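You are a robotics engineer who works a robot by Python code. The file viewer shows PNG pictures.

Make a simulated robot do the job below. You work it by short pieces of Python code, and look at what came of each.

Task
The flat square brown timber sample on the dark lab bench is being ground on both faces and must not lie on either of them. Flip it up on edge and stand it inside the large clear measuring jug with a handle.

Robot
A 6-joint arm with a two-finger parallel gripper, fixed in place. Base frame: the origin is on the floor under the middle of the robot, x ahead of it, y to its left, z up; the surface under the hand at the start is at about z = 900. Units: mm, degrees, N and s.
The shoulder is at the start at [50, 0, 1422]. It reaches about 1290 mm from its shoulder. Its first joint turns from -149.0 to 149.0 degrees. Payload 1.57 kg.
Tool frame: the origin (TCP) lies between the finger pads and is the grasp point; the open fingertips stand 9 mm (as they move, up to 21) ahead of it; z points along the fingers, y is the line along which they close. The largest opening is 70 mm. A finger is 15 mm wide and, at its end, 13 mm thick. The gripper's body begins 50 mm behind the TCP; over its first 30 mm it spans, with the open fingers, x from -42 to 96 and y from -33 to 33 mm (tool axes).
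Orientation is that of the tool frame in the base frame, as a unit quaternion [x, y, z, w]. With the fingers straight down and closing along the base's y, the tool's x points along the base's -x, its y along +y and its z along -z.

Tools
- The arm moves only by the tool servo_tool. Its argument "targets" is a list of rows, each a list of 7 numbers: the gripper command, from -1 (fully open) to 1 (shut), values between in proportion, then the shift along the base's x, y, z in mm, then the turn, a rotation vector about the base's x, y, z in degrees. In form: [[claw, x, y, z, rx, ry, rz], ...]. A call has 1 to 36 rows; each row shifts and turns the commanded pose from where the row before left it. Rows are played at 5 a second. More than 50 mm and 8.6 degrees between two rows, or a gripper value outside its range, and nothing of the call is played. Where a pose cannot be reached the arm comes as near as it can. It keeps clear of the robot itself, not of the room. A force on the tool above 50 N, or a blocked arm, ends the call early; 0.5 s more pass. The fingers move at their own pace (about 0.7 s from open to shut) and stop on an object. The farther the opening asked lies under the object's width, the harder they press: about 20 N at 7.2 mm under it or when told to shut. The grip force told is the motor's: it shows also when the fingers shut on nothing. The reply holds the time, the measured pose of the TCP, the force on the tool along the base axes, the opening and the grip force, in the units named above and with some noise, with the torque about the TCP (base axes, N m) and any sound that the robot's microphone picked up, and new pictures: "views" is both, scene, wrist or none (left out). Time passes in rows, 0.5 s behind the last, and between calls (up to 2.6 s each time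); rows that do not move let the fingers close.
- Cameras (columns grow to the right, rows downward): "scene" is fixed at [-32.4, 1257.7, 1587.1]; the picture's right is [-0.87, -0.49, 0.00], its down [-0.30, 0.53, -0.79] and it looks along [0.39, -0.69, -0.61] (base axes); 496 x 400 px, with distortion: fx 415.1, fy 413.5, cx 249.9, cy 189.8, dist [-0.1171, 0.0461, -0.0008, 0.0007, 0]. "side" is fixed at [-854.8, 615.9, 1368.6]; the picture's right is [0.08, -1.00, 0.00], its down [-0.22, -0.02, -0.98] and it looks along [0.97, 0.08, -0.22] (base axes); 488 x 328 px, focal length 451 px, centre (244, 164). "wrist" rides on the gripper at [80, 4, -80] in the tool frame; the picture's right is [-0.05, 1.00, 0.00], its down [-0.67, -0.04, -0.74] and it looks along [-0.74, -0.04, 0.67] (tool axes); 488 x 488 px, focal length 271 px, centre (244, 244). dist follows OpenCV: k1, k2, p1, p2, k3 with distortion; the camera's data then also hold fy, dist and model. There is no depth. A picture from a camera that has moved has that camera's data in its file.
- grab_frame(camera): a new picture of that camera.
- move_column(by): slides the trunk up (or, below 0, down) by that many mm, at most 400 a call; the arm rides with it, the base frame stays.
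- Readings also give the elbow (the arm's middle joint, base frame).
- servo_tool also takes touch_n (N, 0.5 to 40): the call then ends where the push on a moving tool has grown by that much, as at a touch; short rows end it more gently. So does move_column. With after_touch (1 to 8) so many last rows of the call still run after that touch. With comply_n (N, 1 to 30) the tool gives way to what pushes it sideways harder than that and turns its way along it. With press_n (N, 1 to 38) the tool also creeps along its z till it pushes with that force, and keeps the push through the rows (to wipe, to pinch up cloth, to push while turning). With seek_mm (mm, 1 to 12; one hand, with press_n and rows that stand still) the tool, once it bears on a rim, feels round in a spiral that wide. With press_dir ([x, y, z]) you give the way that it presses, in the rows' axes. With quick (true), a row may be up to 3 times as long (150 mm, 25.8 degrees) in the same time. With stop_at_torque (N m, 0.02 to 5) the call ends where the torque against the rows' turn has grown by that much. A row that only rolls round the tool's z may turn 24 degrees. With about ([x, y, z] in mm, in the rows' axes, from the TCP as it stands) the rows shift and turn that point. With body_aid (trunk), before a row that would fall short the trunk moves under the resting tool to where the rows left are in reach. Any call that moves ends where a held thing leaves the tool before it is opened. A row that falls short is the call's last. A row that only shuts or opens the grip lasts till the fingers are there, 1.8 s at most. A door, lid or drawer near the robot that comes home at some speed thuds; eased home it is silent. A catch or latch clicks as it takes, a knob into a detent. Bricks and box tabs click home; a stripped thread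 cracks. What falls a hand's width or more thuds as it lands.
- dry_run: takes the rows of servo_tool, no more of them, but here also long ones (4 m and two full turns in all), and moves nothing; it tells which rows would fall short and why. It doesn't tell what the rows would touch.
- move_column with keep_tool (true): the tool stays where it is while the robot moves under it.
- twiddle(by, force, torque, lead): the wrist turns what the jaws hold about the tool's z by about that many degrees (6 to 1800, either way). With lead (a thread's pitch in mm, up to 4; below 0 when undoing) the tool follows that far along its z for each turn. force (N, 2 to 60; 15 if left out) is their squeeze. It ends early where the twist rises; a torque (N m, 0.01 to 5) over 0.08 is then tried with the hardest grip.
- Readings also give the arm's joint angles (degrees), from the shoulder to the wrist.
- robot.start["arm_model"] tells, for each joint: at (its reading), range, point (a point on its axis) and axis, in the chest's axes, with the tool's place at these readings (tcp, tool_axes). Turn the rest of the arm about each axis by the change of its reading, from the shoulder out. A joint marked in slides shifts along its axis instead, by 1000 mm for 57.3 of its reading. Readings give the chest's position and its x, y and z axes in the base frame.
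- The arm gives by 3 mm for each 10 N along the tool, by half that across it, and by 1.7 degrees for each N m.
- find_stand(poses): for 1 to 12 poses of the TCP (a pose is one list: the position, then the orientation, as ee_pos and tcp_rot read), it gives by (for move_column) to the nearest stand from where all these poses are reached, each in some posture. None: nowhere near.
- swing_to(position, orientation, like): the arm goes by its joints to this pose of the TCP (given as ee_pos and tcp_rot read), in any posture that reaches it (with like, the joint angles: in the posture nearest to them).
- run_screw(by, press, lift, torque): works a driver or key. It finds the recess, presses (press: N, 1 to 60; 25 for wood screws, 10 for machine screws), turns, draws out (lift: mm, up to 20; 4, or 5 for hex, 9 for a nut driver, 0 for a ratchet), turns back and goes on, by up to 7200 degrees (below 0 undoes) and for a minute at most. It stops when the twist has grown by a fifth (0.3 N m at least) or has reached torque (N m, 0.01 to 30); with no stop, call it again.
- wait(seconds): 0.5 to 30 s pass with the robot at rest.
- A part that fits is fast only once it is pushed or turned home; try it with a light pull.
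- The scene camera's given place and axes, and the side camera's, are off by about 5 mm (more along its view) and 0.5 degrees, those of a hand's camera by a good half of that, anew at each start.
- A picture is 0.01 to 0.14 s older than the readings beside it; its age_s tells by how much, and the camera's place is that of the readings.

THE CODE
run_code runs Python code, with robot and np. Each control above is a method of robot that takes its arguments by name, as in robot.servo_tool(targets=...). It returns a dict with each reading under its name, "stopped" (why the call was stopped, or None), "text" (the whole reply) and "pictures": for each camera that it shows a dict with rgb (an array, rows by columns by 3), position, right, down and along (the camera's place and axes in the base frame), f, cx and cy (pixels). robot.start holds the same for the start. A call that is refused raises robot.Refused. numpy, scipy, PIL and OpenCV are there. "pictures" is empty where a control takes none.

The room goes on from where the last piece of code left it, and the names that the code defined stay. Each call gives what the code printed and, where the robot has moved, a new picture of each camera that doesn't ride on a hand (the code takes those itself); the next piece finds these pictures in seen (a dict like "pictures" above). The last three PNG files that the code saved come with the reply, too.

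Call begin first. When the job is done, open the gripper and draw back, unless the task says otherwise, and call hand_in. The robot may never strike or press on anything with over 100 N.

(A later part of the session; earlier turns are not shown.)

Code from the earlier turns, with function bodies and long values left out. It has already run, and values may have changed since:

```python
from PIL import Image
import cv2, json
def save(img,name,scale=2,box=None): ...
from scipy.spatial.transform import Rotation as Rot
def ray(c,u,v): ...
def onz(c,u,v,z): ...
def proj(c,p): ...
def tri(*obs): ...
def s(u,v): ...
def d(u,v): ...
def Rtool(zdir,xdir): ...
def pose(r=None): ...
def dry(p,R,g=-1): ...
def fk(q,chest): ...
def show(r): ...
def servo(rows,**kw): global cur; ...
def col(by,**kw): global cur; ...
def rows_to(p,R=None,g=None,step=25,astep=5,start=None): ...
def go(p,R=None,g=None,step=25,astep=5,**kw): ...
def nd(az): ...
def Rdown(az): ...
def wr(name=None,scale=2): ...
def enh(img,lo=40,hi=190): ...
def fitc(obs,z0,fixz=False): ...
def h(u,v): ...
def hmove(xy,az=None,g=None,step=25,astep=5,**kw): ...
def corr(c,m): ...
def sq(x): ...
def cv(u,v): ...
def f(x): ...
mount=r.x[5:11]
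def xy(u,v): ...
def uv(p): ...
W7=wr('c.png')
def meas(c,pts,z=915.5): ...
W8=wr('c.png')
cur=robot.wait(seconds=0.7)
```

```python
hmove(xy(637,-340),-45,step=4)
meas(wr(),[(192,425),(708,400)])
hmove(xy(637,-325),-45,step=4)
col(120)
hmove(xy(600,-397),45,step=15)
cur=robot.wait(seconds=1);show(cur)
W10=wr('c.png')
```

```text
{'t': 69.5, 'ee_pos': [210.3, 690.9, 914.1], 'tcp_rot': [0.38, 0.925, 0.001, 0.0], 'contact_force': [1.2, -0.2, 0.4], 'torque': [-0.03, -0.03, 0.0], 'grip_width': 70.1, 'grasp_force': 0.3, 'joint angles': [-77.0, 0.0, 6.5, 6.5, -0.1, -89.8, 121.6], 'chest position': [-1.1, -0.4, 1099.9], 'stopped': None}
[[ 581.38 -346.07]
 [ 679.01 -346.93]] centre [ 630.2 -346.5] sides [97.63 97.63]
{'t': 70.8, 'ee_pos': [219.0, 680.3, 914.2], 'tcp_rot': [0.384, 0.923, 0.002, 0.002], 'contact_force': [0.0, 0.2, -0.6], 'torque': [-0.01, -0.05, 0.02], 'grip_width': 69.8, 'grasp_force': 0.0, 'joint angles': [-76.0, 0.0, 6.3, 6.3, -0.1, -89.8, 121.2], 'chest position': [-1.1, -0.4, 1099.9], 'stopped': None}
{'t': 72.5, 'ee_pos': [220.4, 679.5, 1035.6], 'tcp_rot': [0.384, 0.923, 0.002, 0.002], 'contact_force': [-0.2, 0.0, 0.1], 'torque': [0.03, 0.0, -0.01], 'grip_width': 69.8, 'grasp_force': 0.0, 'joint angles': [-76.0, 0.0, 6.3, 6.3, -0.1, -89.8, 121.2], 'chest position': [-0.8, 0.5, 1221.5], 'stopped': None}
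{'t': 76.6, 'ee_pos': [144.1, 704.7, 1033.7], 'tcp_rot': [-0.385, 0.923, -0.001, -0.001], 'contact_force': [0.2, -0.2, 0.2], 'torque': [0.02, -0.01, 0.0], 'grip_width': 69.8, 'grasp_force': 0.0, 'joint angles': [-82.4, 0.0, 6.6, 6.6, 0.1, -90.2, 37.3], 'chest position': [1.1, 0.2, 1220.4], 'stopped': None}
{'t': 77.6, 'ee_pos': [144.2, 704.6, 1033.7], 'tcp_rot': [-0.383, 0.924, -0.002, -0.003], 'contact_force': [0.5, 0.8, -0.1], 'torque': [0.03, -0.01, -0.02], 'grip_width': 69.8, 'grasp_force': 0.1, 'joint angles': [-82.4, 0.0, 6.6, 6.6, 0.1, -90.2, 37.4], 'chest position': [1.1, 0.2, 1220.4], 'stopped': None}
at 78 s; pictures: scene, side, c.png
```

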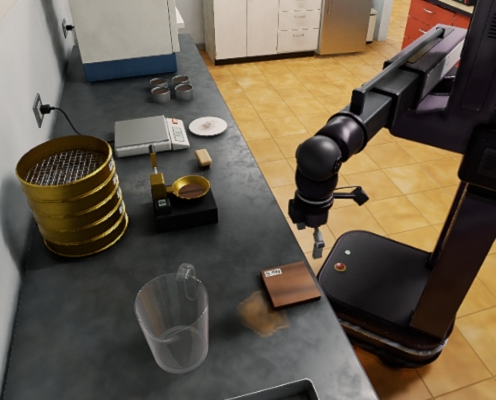

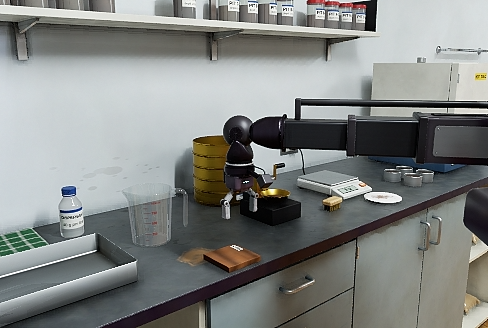

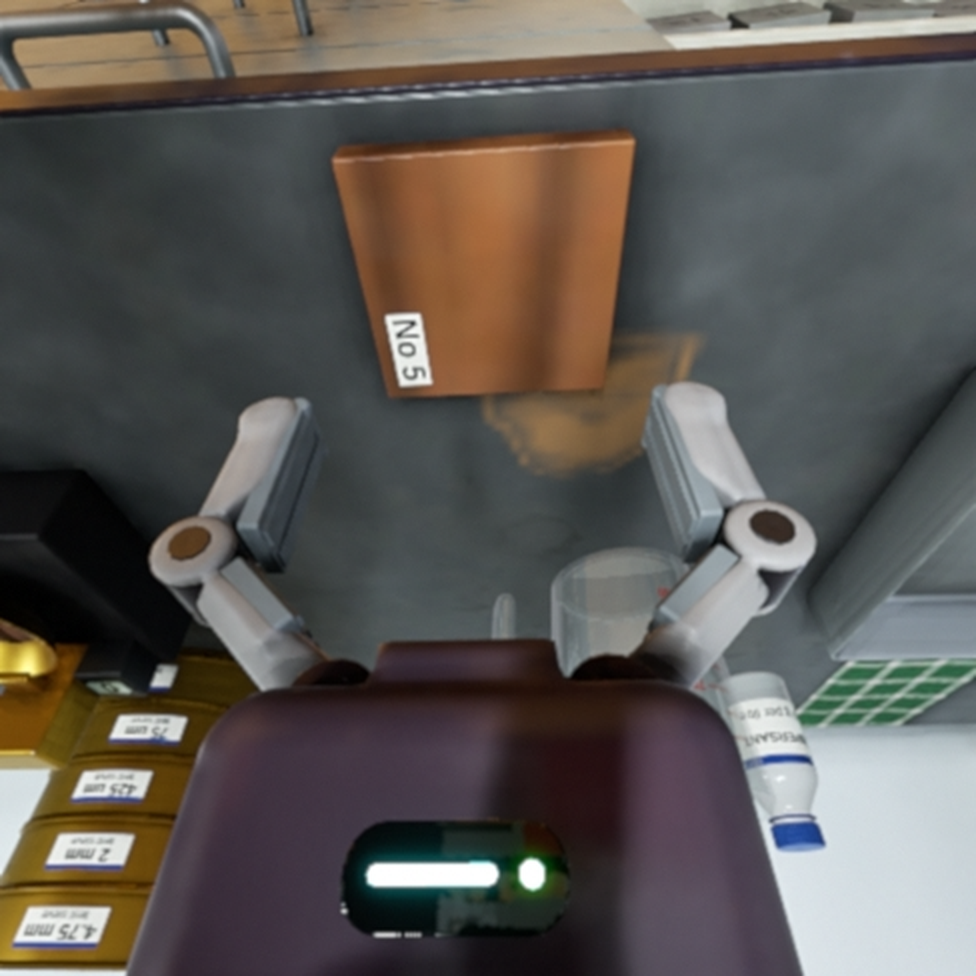

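```python
C=meas(W10,[(389,399),(604,389),(636,140),(333,160)])
print('edge',[uv(onz(corr(W10,mount),u/2,v/2,900)) for u,v in [(10,118),(490,92),(970,63)]])
vc=C.mean(0)[1]
hmove(xy(702,vc),45,step=15)
cur=robot.wait(seconds=0.5)
col(922-cur['ee_pos'][2])
cur=robot.wait(seconds=0.7)
col(914-cur['ee_pos'][2])
cur=robot.wait(seconds=0.7);show(cur);print(uv(cur['ee_pos']))
W11=wr('c.png')
```

```text
[[ 681.25 -347.71]
 [ 680.87 -446.33]
 [ 582.3  -446.62]
 [ 582.49 -348.34]] centre [ 631.73 -397.25] sides [98.77 98.62 98.57 98.28]
edge [array([ 568.29, -238.68]), array([ 570.21, -400.55]), array([ 571.23, -551.84])]
{'t': 79.4, 'ee_pos': [216.0, 777.2, 1034.5], 'tcp_rot': [-0.383, 0.924, -0.002, -0.003], 'contact_force': [0.1, 0.0, 0.2], 'torque': [0.03, -0.01, 0.0], 'grip_width': 69.8, 'grasp_force': 0.0, 'joint angles': [-78.0, 0.0, 9.1, 9.1, 0.2, -90.3, 33.0], 'chest position': [1.1, -0.0, 1220.4], 'stopped': None}
{'t': 81.5, 'ee_pos': [214.8, 778.4, 921.0], 'tcp_rot': [-0.383, 0.924, -0.002, -0.003], 'contact_force': [-0.4, -0.4, -0.3], 'torque': [0.05, 0.0, -0.01], 'grip_width': 69.8, 'grasp_force': 0.1, 'joint angles': [-78.0, 0.0, 9.0, 9.0, 0.1, -90.2, 33.0], 'chest position': [-0.4, 0.3, 1107.3], 'stopped': None}
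{'t': 82.8, 'ee_pos': [215.6, 777.5, 913.1], 'tcp_rot': [-0.383, 0.924, -0.002, -0.003], 'contact_force': [0.5, 0.2, 0.3], 'torque': [0.03, -0.01, -0.01], 'grip_width': 69.8, 'grasp_force': 0.2, 'joint angles': [-78.0, 0.0, 9.0, 9.0, 0.1, -90.2, 33.0], 'chest position': [-0.6, 0.8, 1100.5], 'stopped': None}
{'t': 83.5, 'ee_pos': [214.1, 777.2, 913.5], 'tcp_rot': [-0.383, 0.924, -0.002, -0.003], 'contact_force': [0.8, 0.0, 0.8], 'torque': [0.02, -0.01, -0.02], 'grip_width': 69.8, 'grasp_force': 0.1, 'joint angles': [-78.0, 0.0, 9.0, 9.0, 0.1, -90.2, 33.0], 'chest position': [-0.6, 0.6, 1101.0], 'stopped': None}
[ 700.95 -398.17]
at 84 s; pictures: scene, side, c.png
```

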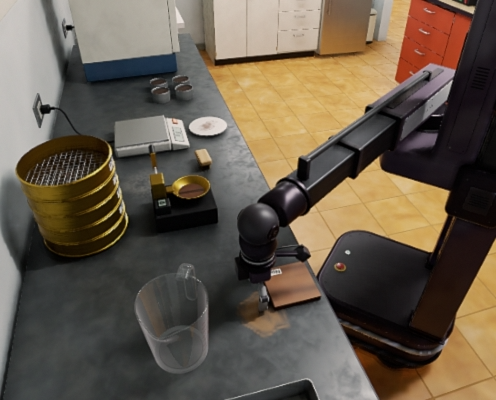

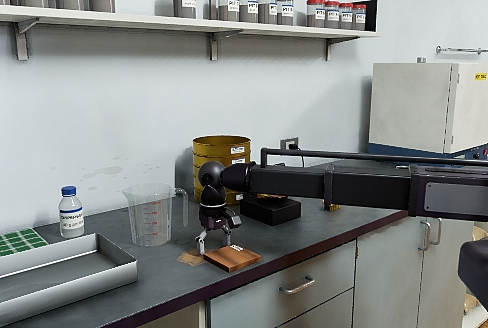

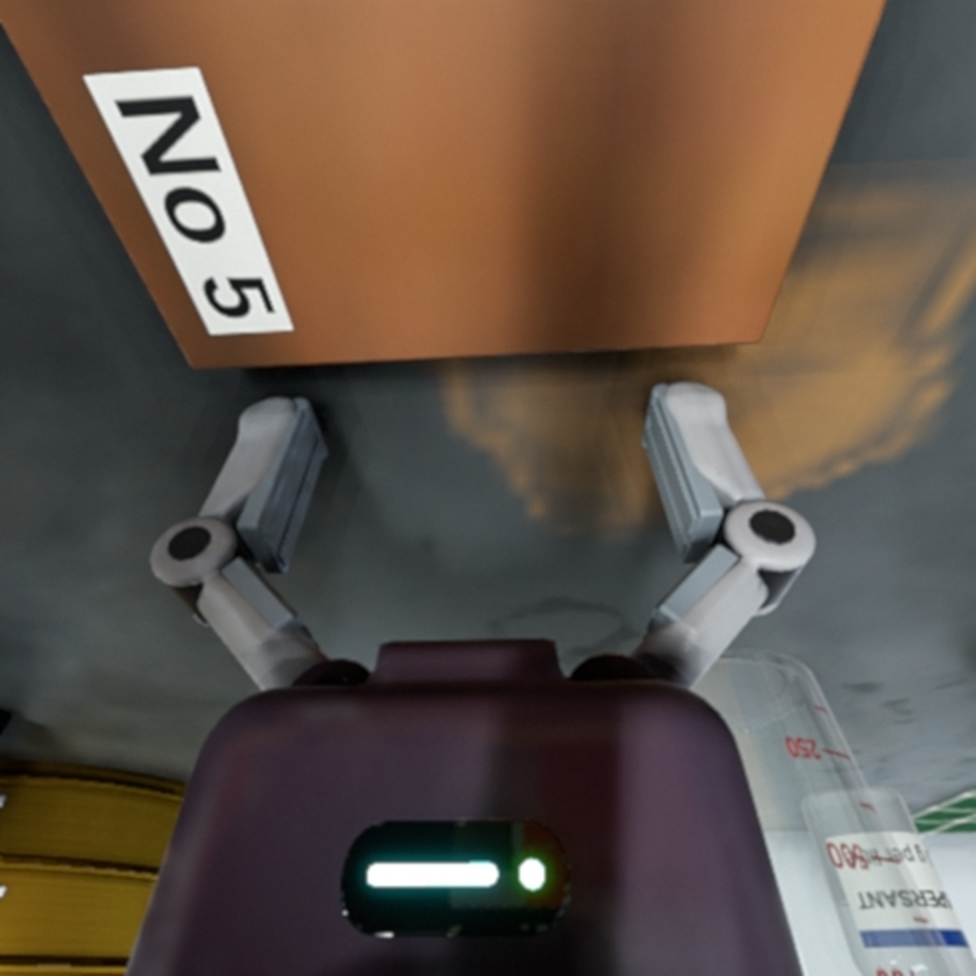

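```python
hmove(xy(643,-397.5),45,step=2.5)
print(uv(cur['ee_pos']))
hmove(xy(658,-397.5),45,step=4)
col(120)
hmove(xy(560,-397),45,step=15)
cur=robot.wait(seconds=1);show(cur)
W12=wr('c.png')
```

```text
{'t': 88.6, 'ee_pos': [174.4, 736.3, 913.6], 'tcp_rot': [-0.383, 0.924, -0.001, -0.002], 'contact_force': [0.4, 0.5, 0.3], 'torque': [0.03, -0.02, 0.02], 'grip_width': 70.0, 'grasp_force': 0.1, 'joint angles': [-80.4, 0.0, 7.7, 7.7, 0.1, -90.2, 35.4], 'chest position': [-0.7, 0.5, 1100.9], 'stopped': None}
[ 643.96 -397.32]
{'t': 89.8, 'ee_pos': [183.3, 746.6, 913.0], 'tcp_rot': [-0.383, 0.924, -0.002, -0.003], 'contact_force': [0.0, 0.2, -0.3], 'torque': [0.03, 0.04, 0.02], 'grip_width': 69.5, 'grasp_force': 0.1, 'joint angles': [-79.7, 0.0, 8.0, 8.0, 0.1, -90.2, 34.7], 'chest position': [-0.7, 0.6, 1101.0], 'stopped': None}
{'t': 91.5, 'ee_pos': [184.4, 747.6, 1035.7], 'tcp_rot': [-0.383, 0.924, -0.002, -0.003], 'contact_force': [0.1, -0.1, 0.2], 'torque': [-0.03, -0.02, 0.01], 'grip_width': 69.5, 'grasp_force': 0.1, 'joint angles': [-79.7, 0.0, 8.0, 8.0, 0.1, -90.2, 34.7], 'chest position': [-0.5, 0.2, 1220.3], 'stopped': None}
{'t': 93.2, 'ee_pos': [114.9, 676.7, 1033.2], 'tcp_rot': [-0.383, 0.924, -0.001, -0.002], 'contact_force': [-0.3, -0.1, -0.6], 'torque': [0.01, -0.02, 0.01], 'grip_width': 69.5, 'grasp_force': 0.0, 'joint angles': [-84.5, 0.0, 5.7, 5.7, 0.1, -90.2, 39.5], 'chest position': [0.2, 0.6, 1219.6], 'stopped': None}
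{'t': 94.2, 'ee_pos': [115.0, 677.0, 1033.2], 'tcp_rot': [-0.383, 0.924, -0.002, -0.003], 'contact_force': [0.8, 0.3, 0.2], 'torque': [-0.01, -0.03, -0.04], 'grip_width': 69.5, 'grasp_force': 0.0, 'joint angles': [-84.4, 0.0, 5.8, 5.8, 0.1, -90.2, 39.4], 'chest position': [0.2, 0.7, 1219.6], 'stopped': None}
at 94 s; pictures: scene, side, c.png
```

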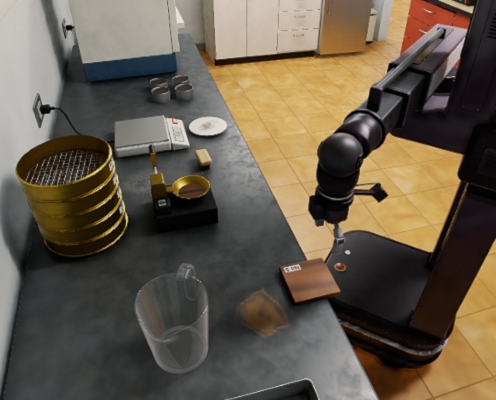

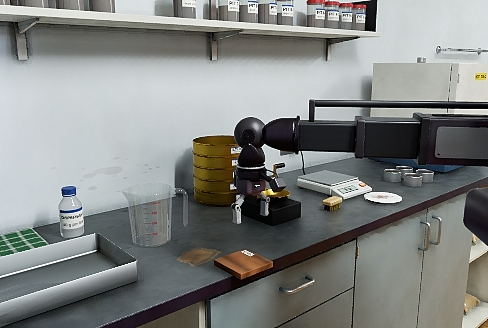

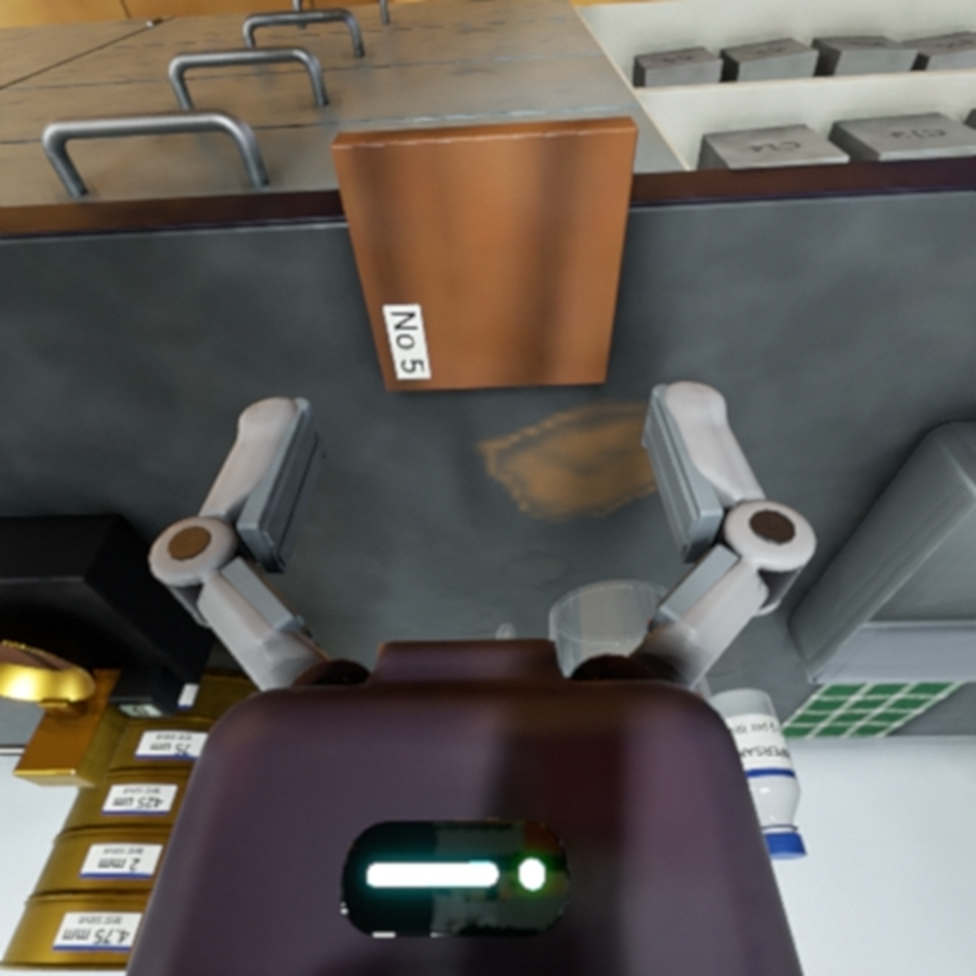

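```python
C=meas(W12,[(386,392),(606,382),(638,127),(332,147)])
print('edge',[uv(onz(corr(W12,mount),u/2,v/2,900)) for u,v in [(10,243),(340,228),(640,210),(970,193)]])
col(60)
cur=robot.wait(seconds=0.5)
Rh=Rtool(nd(45),nd(-45))
tp=list(xy(503,-397))+[cur['chest position'][2]]
print(dry(tp,Rh))
try:
    cur=robot.swing_to(position=[float(x) for x in tp],orientation=[float(x) for x in Rh.as_quat()],like=[-101.7,0,1,1,-90,-56.7,0]);show(cur)
except robot.Refused as e: print('refused',e)
```

```text
[[ 636.84 -347.63]
 [ 636.87 -447.47]
 [ 538.4  -447.34]
 [ 538.37 -349.54]] centre [ 587.62 -397.99] sides [98.49 99.84 98.47 97.8 ]
edge [array([ 567.96, -209.81]), array([ 569.67, -341.03]), array([ 569.58, -455.47]), array([ 570.48, -575.75])]
{'t': 95.5, 'ee_pos': [114.3, 676.8, 1093.3], 'tcp_rot': [-0.383, 0.924, -0.002, -0.003], 'contact_force': [-0.1, 0.5, -0.3], 'torque': [0.01, 0.01, 0.02], 'grip_width': 69.5, 'grasp_force': 0.0, 'joint angles': [-84.5, 0.0, 5.7, 5.7, 0.1, -90.2, 39.5], 'chest position': [-0.6, 1.3, 1280.0], 'stopped': None}
would fall short: row 1 (row 1: the arm can't take that pose from this posture; short by 195.0 mm and 120.0 degrees; another posture of the arm reaches the last pose; with body_aid the robot looks for a place from which the rows are in reach)
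{'t': 99.3, 'ee_pos': [74.9, 635.7, 1281.0], 'tcp_rot': [-0.653, 0.271, -0.27, 0.653], 'contact_force': [0.0, -0.3, 0.5], 'torque': [-0.01, -0.01, -0.03], 'grip_width': 69.5, 'grasp_force': 0.2, 'joint angles': [-101.9, 0.0, 1.0, 1.0, -90.0, -57.0, 0.0], 'chest position': [-0.6, 0.9, 1280.1], 'stopped': None}
at 99 s; pictures: scene, side
```

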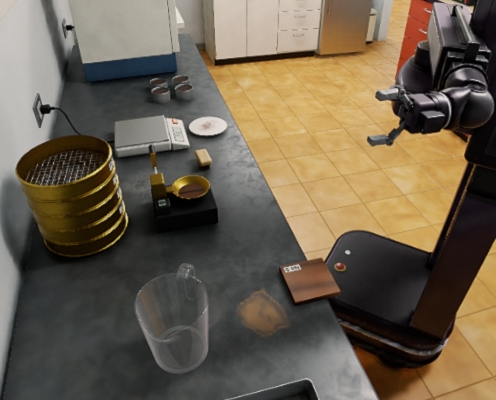

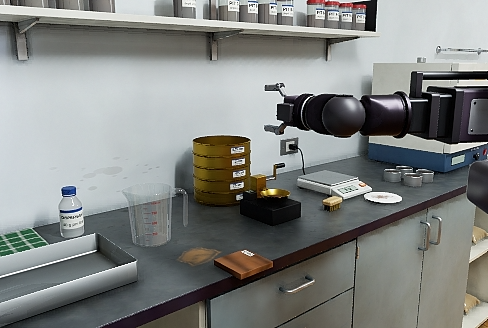

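```python
col(-280)
cur=robot.wait(seconds=0.5)
c=wr('b.png')
if not cur['stopped']:
    col(908-cur['ee_pos'][2])
cur=robot.wait(seconds=1);show(cur);print(uv(cur['ee_pos']))
W13=wr('c.png')
```

```text
{'t': 103.0, 'ee_pos': [75.2, 636.8, 1000.1], 'tcp_rot': [-0.653, 0.272, -0.27, 0.653], 'contact_force': [0.7, -0.8, 0.8], 'torque': [0.0, 0.01, -0.03], 'grip_width': 69.5, 'grasp_force': 0.0, 'joint angles': [-101.9, 0.0, 1.0, 1.0, -90.0, -57.0, 0.1], 'chest position': [-1.2, 0.5, 999.5], 'stopped': None}
{'t': 105.1, 'ee_pos': [73.7, 635.8, 908.3], 'tcp_rot': [-0.652, 0.271, -0.27, 0.654], 'contact_force': [-0.1, 0.9, 0.4], 'torque': [-0.01, 0.0, 0.0], 'grip_width': 69.5, 'grasp_force': 0.1, 'joint angles': [-101.9, 0.0, 1.0, 1.0, -90.2, -57.0, 0.2], 'chest position': [-0.8, 0.2, 908.1], 'stopped': None}
{'t': 106.1, 'ee_pos': [73.7, 635.8, 908.2], 'tcp_rot': [-0.652, 0.271, -0.27, 0.654], 'contact_force': [0.0, 0.8, -0.6], 'torque': [-0.01, 0.0, 0.02], 'grip_width': 69.5, 'grasp_force': 0.1, 'joint angles': [-101.9, 0.0, 1.0, 1.0, -90.2, -57.0, 0.2], 'chest position': [-0.8, 0.3, 908.1], 'stopped': None}
[ 501.69 -397.46]
at 106 s; pictures: scene, side, b.png, c.png
```

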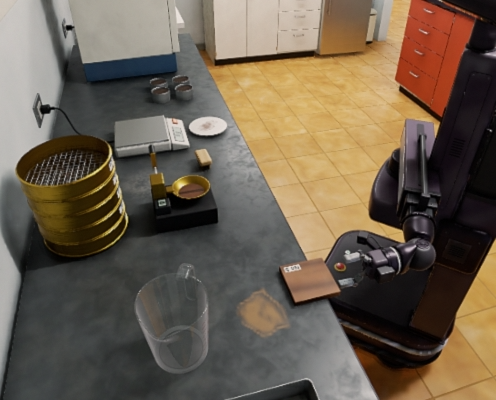

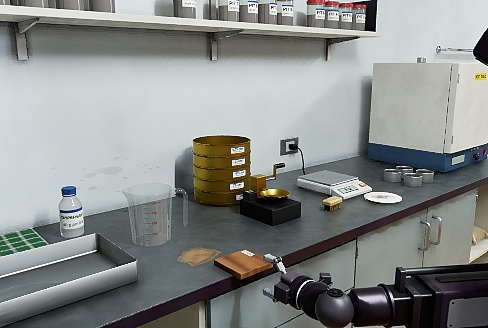

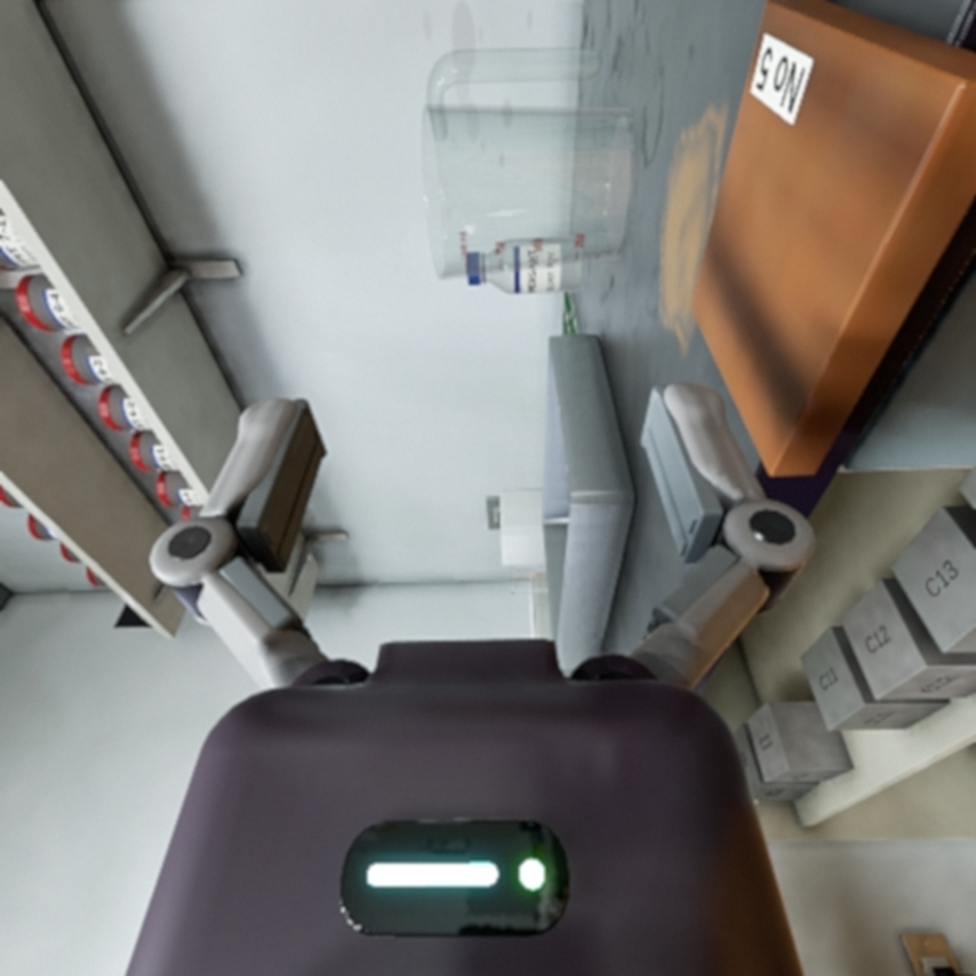

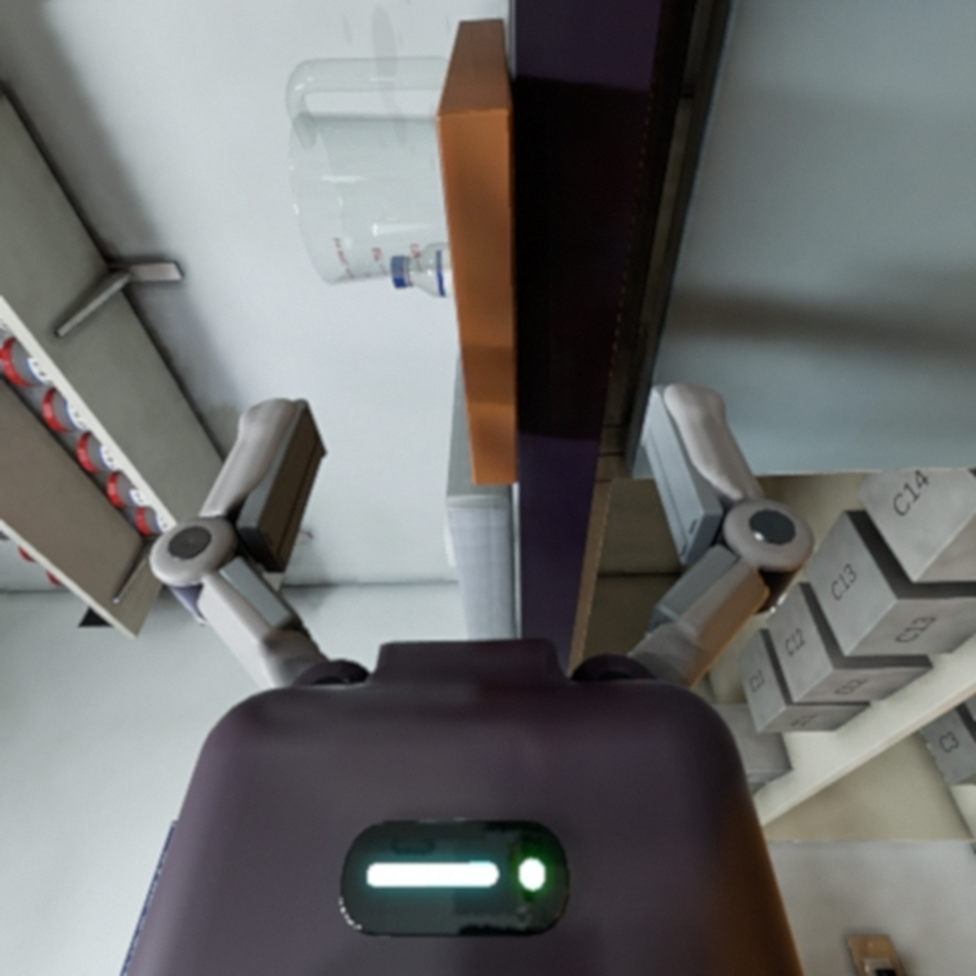

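```python
W14=c
def onu(c,px,py,u):
    o,d=ray(c,px,py);n=nd(45);return o+d*(u-o@n)/(d@n)
for cc in (corr(W13,mount),W13):
    for p in [(438,113),(512,110),(472,485),(516,484)]:
        q=onu(cc,p[0]/2,p[1]/2,538.4);print(uv(q),q[2])
G=0.2
servo([[G,0,0,0,0,0,0]]*3)
hmove(xy(525,-398),None,step=4)
cur=robot.wait(seconds=0.5);show(cur);print(uv(cur['ee_pos']))
W15=wr('c.png')
```

```text
[ 538.4 -348.6] 912.8092108928719
[ 538.4 -348.9] 899.4736524359595
[ 538.4 -448. ] 914.5557305550909
[ 538.4  -448.27] 900.6546301548601
[ 538.4  -343.49] 914.8737506746226
[ 538.4  -343.74] 901.5019634211952
[ 538.4 -443.6] 916.255180489612
[ 538.4  -443.84] 902.2669552786158
{'t': 107.2, 'ee_pos': [76.1, 635.5, 908.0], 'tcp_rot': [-0.653, 0.271, -0.271, 0.653], 'contact_force': [-0.8, 0.0, 0.1], 'torque': [-0.02, 0.01, 0.0], 'grip_width': 27.8, 'grasp_force': 0.1, 'joint angles': [-101.9, 0.0, 1.0, 1.0, -90.1, -56.9, 0.1], 'chest position': [-0.8, 0.3, 908.1], 'stopped': None}
{'t': 108.8, 'ee_pos': [89.6, 652.8, 907.5], 'tcp_rot': [-0.653, 0.27, -0.271, 0.654], 'contact_force': [0.4, -0.9, -0.6], 'torque': [0.02, 0.02, -0.03], 'grip_width': 27.8, 'grasp_force': 0.1, 'joint angles': [-100.1, 0.0, 1.4, 1.4, -90.1, -55.1, 0.1], 'chest position': [-0.9, 0.2, 908.1], 'stopped': None}
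{'t': 109.3, 'ee_pos': [89.7, 652.6, 907.5], 'tcp_rot': [-0.653, 0.271, -0.271, 0.653], 'contact_force': [0.3, -0.6, 0.2], 'torque': [0.02, -0.02, -0.03], 'grip_width': 27.8, 'grasp_force': 0.0, 'joint angles': [-100.1, 0.0, 1.4, 1.4, -90.1, -55.1, 0.1], 'chest position': [-0.8, 0.3, 908.1], 'stopped': None}
[ 524.89 -398.03]
at 109 s; pictures: scene, side, c.png
```

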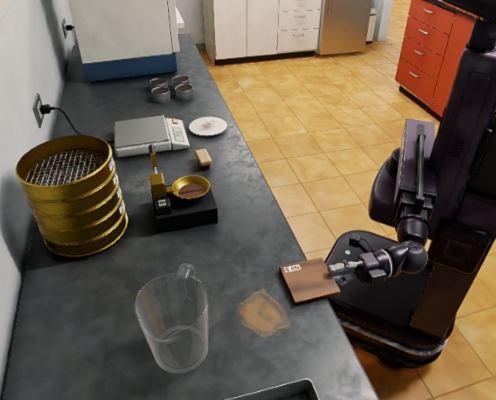

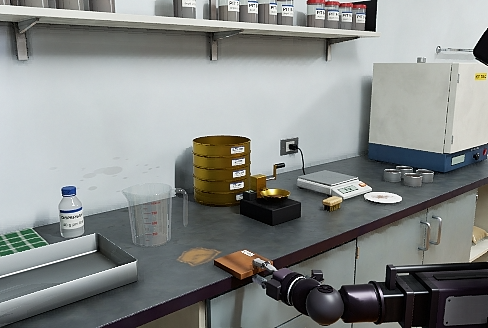

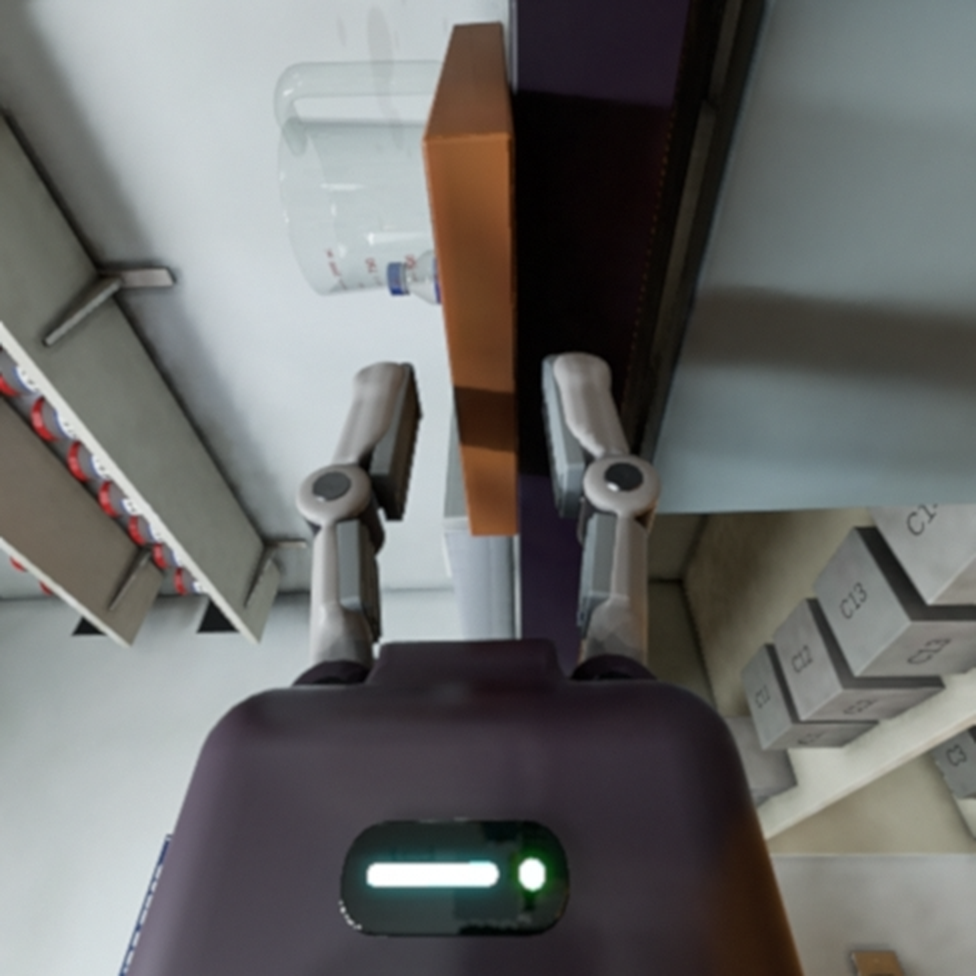

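```python
hmove(xy(541,-398),None,step=3)
cur=robot.wait(seconds=0.5);print(uv(cur['ee_pos']),cur['contact_force'])
c=wr('b.png')
if np.linalg.norm(cur['contact_force'])<3:
    servo([[g,0,0,0,0,0,0] for g in (0.35,0.45,0.52,0.58,0.64,0.7,0.8,0.9,1,1,1)])
    G=1
    cur=robot.wait(seconds=0.7);show(cur);print(uv(cur['ee_pos']))
W16=wr('c.png')
```

```text
{'t': 110.9, 'ee_pos': [100.2, 664.7, 908.9], 'tcp_rot': [-0.653, 0.27, -0.271, 0.654], 'contact_force': [-0.3, 0.6, -0.6], 'torque': [-0.02, 0.0, -0.01], 'grip_width': 27.8, 'grasp_force': 0.2, 'joint angles': [-98.7, 0.0, 1.7, 1.7, -90.1, -53.7, 0.1], 'chest position': [-0.8, 0.3, 908.1], 'stopped': None}
[ 540.72 -399.16] [-0.4, -0.7, 0.9]
{'t': 114.0, 'ee_pos': [100.4, 664.7, 908.5], 'tcp_rot': [0.653, -0.271, 0.271, -0.653], 'contact_force': [0.2, 0.2, -0.3], 'torque': [-0.02, 0.02, 0.03], 'grip_width': 14.1, 'grasp_force': 20.0, 'joint angles': [-98.6, 0.0, 1.7, 1.7, -89.9, -53.7, 0.0], 'chest position': [-0.8, 0.3, 908.1], 'stopped': None}
{'t': 114.7, 'ee_pos': [100.4, 664.7, 908.5], 'tcp_rot': [0.653, -0.271, 0.271, -0.653], 'contact_force': [0.3, 0.6, -0.2], 'torque': [0.04, 0.01, 0.0], 'grip_width': 14.1, 'grasp_force': 19.9, 'joint angles': [-98.6, 0.0, 1.7, 1.7, -89.9, -53.7, 0.0], 'chest position': [-0.8, 0.3, 908.1], 'stopped': None}
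[ 541.01 -399.02]
at 115 s; pictures: scene, side, b.png, c.png
```

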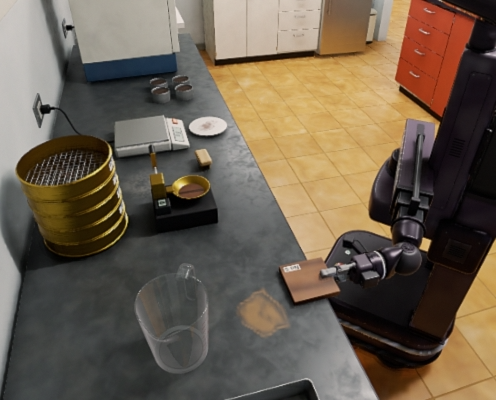

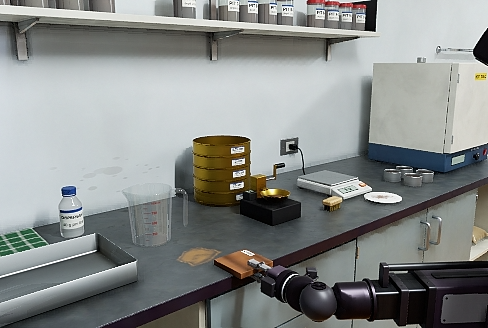

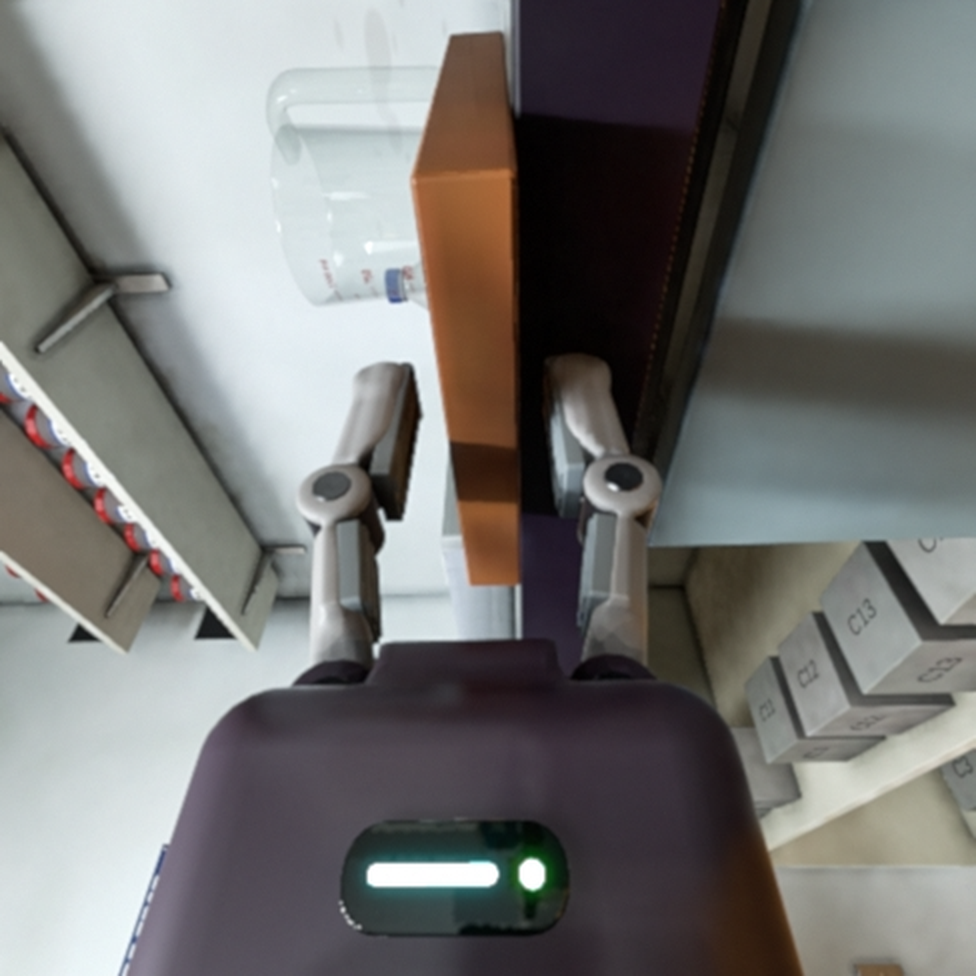

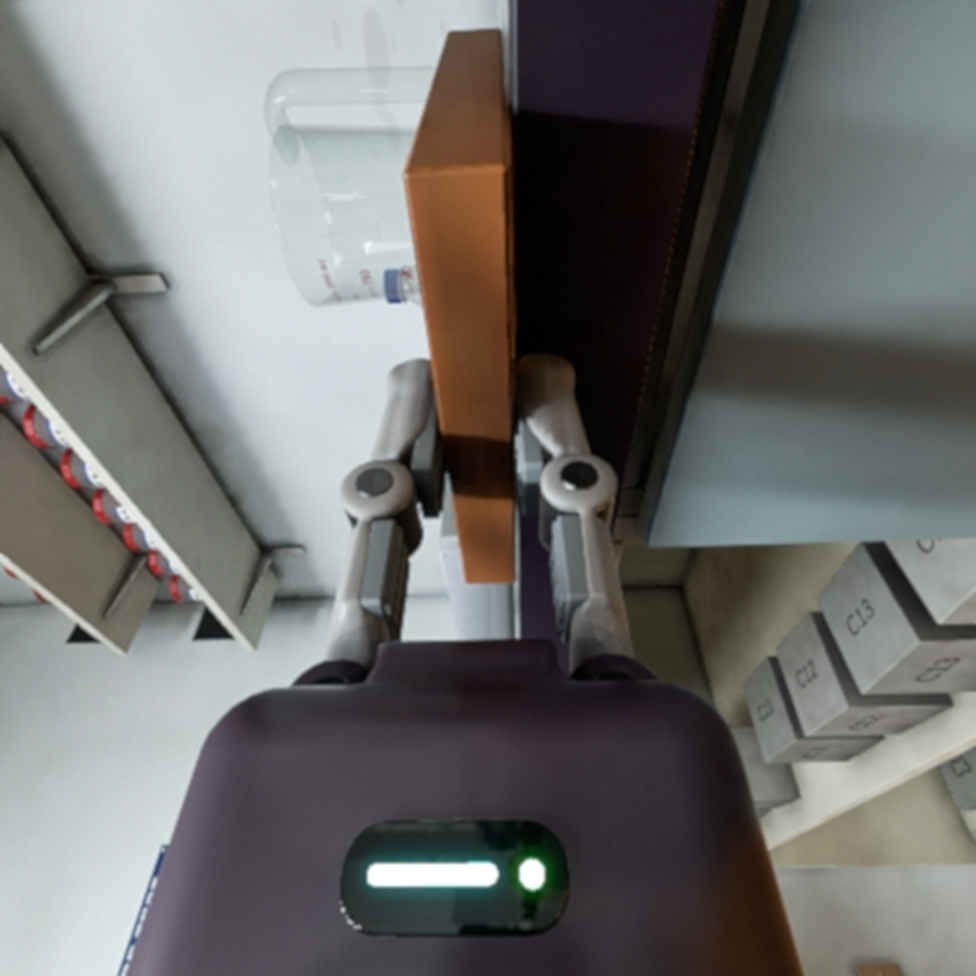

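```python
col(8)
col(25)
cur=robot.wait(seconds=1.5);print(cur['text'])
W17=wr('c.png')
```

```text
{'t': 115.3, 'ee_pos': [98.9, 665.2, 915.9], 'tcp_rot': [0.653, -0.271, 0.271, -0.653], 'contact_force': [-0.2, -1.0, 0.4], 'torque': [0.0, 0.04, -0.02], 'grip_width': 14.1, 'grasp_force': 19.9, 'joint angles': [-98.7, 0.0, 1.7, 1.7, -90.0, -53.7, 0.0], 'chest position': [-0.2, -0.0, 915.3], 'stopped': None}
{'t': 116.3, 'ee_pos': [99.4, 663.9, 939.9], 'tcp_rot': [-0.653, 0.271, -0.271, 0.653], 'contact_force': [-1.0, -0.2, -1.4], 'torque': [-0.02, 0.03, -0.03], 'grip_width': 14.1, 'grasp_force': 20.2, 'joint angles': [-98.7, 0.0, 1.7, 1.7, -90.1, -53.8, 0.1], 'chest position': [-0.4, 0.4, 939.7], 'stopped': None}
t: 117.8
ee_pos: [99.5, 663.9, 940.0]
tcp_rot: [-0.653, 0.271, -0.271, 0.653]
contact_force: [0.2, -0.4, -1.0]
mean force: [0.18, 0.08, -0.92]
torque: [-0.03, 0.06, 0.0]
grip_width: 14.1
grasp_force: 20.0
joint angles: [-98.7, 0.0, 1.7, 1.7, -90.1, -53.8, 0.1]
elbow: [-18.3, 436.8, 939.8]
trunk travel left (down, up): [-436.0, 534.0]
chest position: [-0.4, 0.4, 939.7]
chest axes: [[1.0, 0.0, 0.0002], [0.0, 1.0, -0.0001], [-0.0002, 0.0001, 1.0]]
at 118 s; pictures: scene, side, c.png
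```

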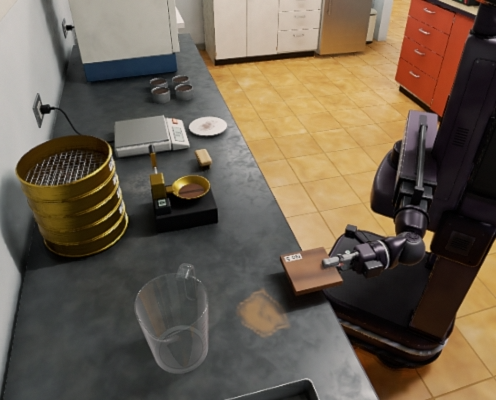

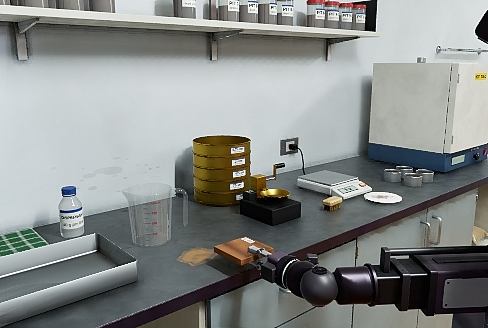

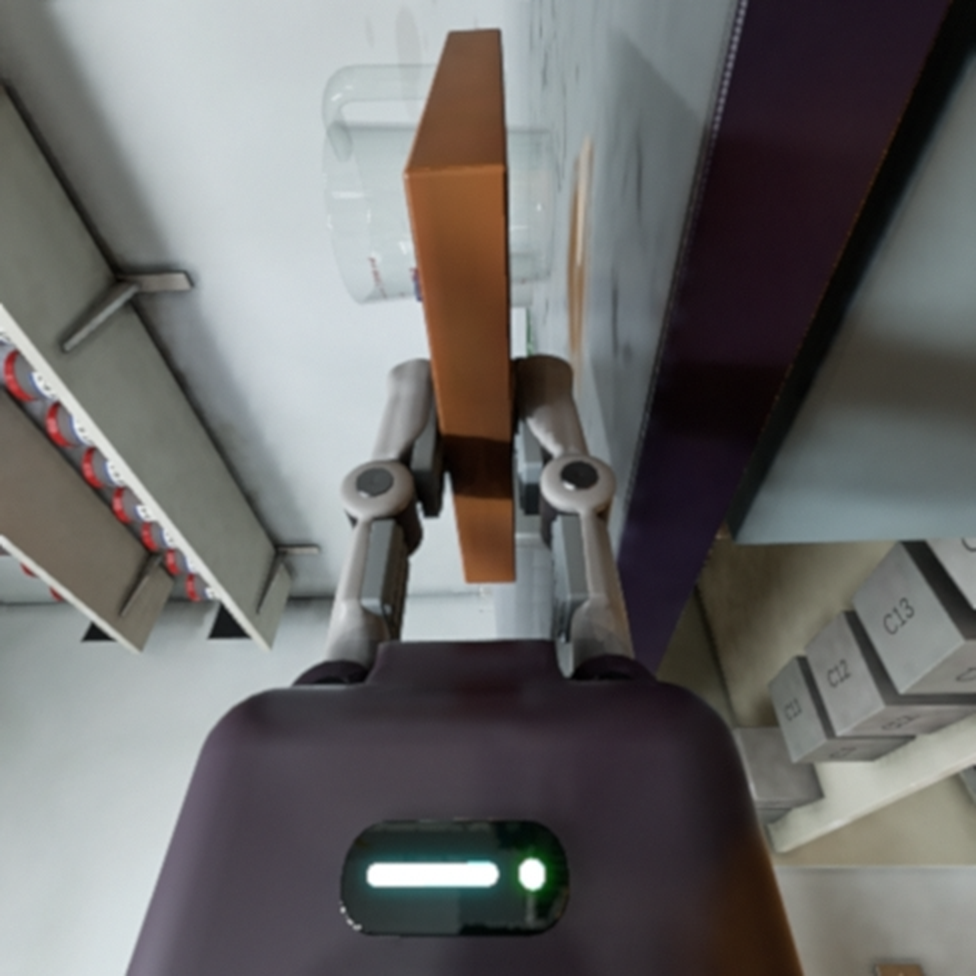

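```python
col(230);col(230)
p0,R0=pose()
z0=R0.as_matrix()[:,2]
Wc=p0-186.1*z0
Wt=np.array([*xy(600,-400),Wc[2]])
Rf=Rdown(135)
rv=(Rf*R0.inv()).as_rotvec(degrees=True);print(rv)
N=34
sm=lambda s:0.5-0.5*np.cos(np.pi*s)
rows=[];pp=p0;sp=0
for k in range(1,N+1):
    s_=sm(k/N)
    Rk=Rot.from_rotvec(rv*s_,degrees=True)*R0
    pk=Wc+(Wt-Wc)*s_+186.1*Rk.as_matrix()[:,2]
    rows.append([1.]+[float(x) for x in pk-pp]+[float(x) for x in rv*(s_-sp)]);pp=pk;sp=s_
txt=robot.dry_run(targets=rows)['text'];print(txt)
if txt.startswith('every'):
    servo(rows)
    cur=robot.wait(seconds=1);show(cur)
W18=wr('c.png')
```

```text
{'t': 120.7, 'ee_pos': [100.1, 664.4, 1170.9], 'tcp_rot': [0.654, -0.271, 0.271, -0.653], 'contact_force': [0.2, 0.6, -1.5], 'torque': [0.02, 0.03, 0.01], 'grip_width': 14.1, 'grasp_force': 19.5, 'joint angles': [-98.7, 0.0, 1.7, 1.7, -89.9, -53.7, -0.1], 'chest position': [0.4, 0.3, 1171.4], 'stopped': None}
{'t': 123.8, 'ee_pos': [99.9, 665.0, 1400.6], 'tcp_rot': [-0.652, 0.271, -0.272, 0.654], 'contact_force': [0.3, 0.5, -1.6], 'torque': [-0.04, 0.08, 0.0], 'grip_width': 14.1, 'grasp_force': 19.7, 'joint angles': [-98.7, 0.0, 1.7, 1.7, -90.2, -53.8, 0.1], 'chest position': [-1.3, -0.5, 1399.7], 'stopped': None}
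[-63.68  63.86   0.11]
every row is in reach
{'t': 130.9, 'ee_pos': [142.7, 708.3, 1215.6], 'tcp_rot': [0.924, -0.382, -0.003, 0.003], 'contact_force': [0.6, 0.4, -0.8], 'torque': [-0.04, -0.01, -0.01], 'grip_width': 14.1, 'grasp_force': 20.6, 'joint angles': [-82.5, 0.0, 6.7, 6.7, 0.4, -90.2, -52.5], 'chest position': [-1.3, 0.3, 1400.3], 'stopped': None}
{'t': 131.9, 'ee_pos': [142.6, 708.5, 1215.5], 'tcp_rot': [0.924, -0.382, -0.003, 0.001], 'contact_force': [-1.0, -0.9, -1.1], 'torque': [0.01, -0.03, 0.02], 'grip_width': 14.1, 'grasp_force': 20.0, 'joint angles': [-82.5, 0.0, 6.7, 6.7, 0.4, -90.1, -52.5], 'chest position': [-1.4, 0.4, 1400.3], 'stopped': None}
at 132 s; pictures: scene, side, c.png
```

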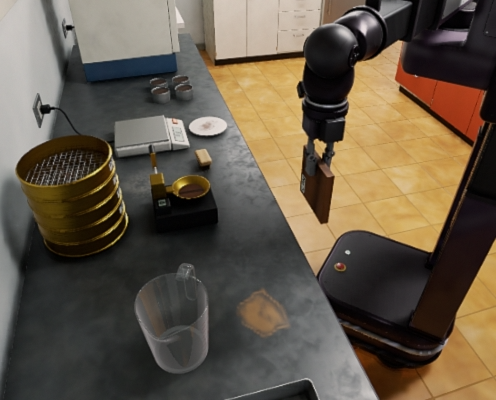

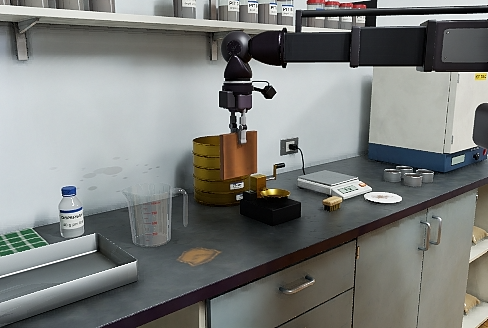

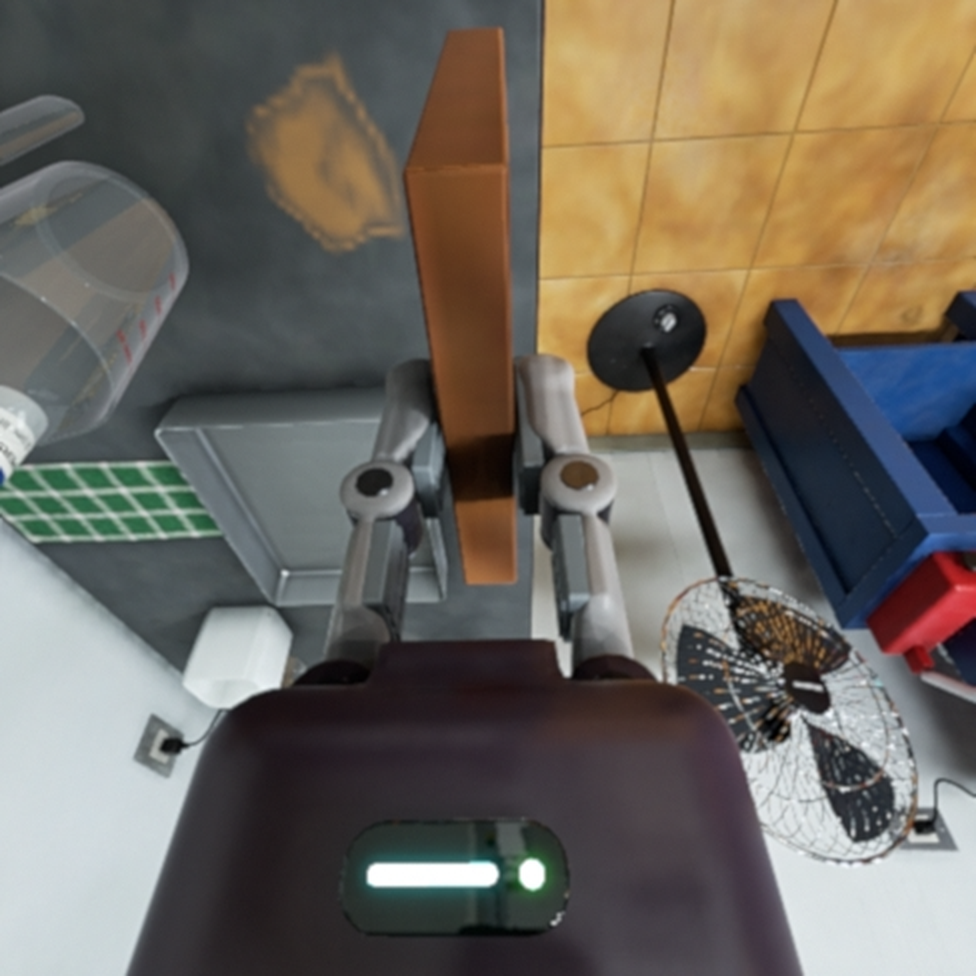

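```python
JC=np.array([275.8,957.9])
hmove(JC+1.0*nd(100)[:2],100,step=10,astep=3)
cur=robot.wait(seconds=1);show(cur)
def overlay(c,name,scale=2,box=None,samp=True,lo=0,hi=255):
    img=enh(c['rgb'],lo,hi);box=box or (0,0,img.shape[1],img.shape[0])
    im=np.array(Image.fromarray(img).crop(box).resize(((box[2]-box[0])*scale,(box[3]-box[1])*scale),Image.LANCZOS))
    def dots(Pts,colr):
        for u,v in proj(c,Pts): cv2.circle(im,(int((u-box[0])*scale),int((v-box[1])*scale)),1,colr,-1)
    a=np.radians(np.arange(0,360,8))
    for r_,z_,colr in [(59.5,1046,(255,0,0)),(49.7,900,(0,255,0))]:
        dots(np.stack([JC[0]+r_*np.cos(a),JC[1]+r_*np.sin(a),0*a+z_],1),colr)
    if samp:
        p,R=pose()
        dots(np.array([p+R.apply([1+sx*49.3,sy*7,z]) for sx in(-1,1) for sy in(-1,1) for z in np.linspace(-2.6,96,6)]),(0,255,255))
    Image.fromarray(im).save(name)
W19=wr();overlay(corr(W19,mount),'c.png')
overlay(robot.grab_frame(camera='side')['pictures']['side'],'b.png',5,(90,90,220,260))
```

```text
{'t': 138.1, 'ee_pos': [276.2, 956.1, 1215.4], 'tcp_rot': [0.767, -0.642, -0.003, 0.001], 'contact_force': [-0.5, -0.3, -1.1], 'torque': [0.0, 0.0, -0.06], 'grip_width': 14.1, 'grasp_force': 19.9, 'joint angles': [-76.7, 0.0, 14.4, 14.4, 0.2, -89.9, -23.4], 'chest position': [-1.3, 0.3, 1400.1], 'stopped': None}
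{'t': 139.1, 'ee_pos': [276.2, 956.2, 1215.3], 'tcp_rot': [0.767, -0.642, -0.003, 0.001], 'contact_force': [0.1, 0.3, -0.8], 'torque': [0.01, 0.0, 0.03], 'grip_width': 14.1, 'grasp_force': 20.0, 'joint angles': [-76.7, 0.0, 14.4, 14.4, 0.2, -89.9, -23.5], 'chest position': [-1.3, 0.4, 1400.1], 'stopped': None}
at 139 s; pictures: scene, side, c.png, b.png
```

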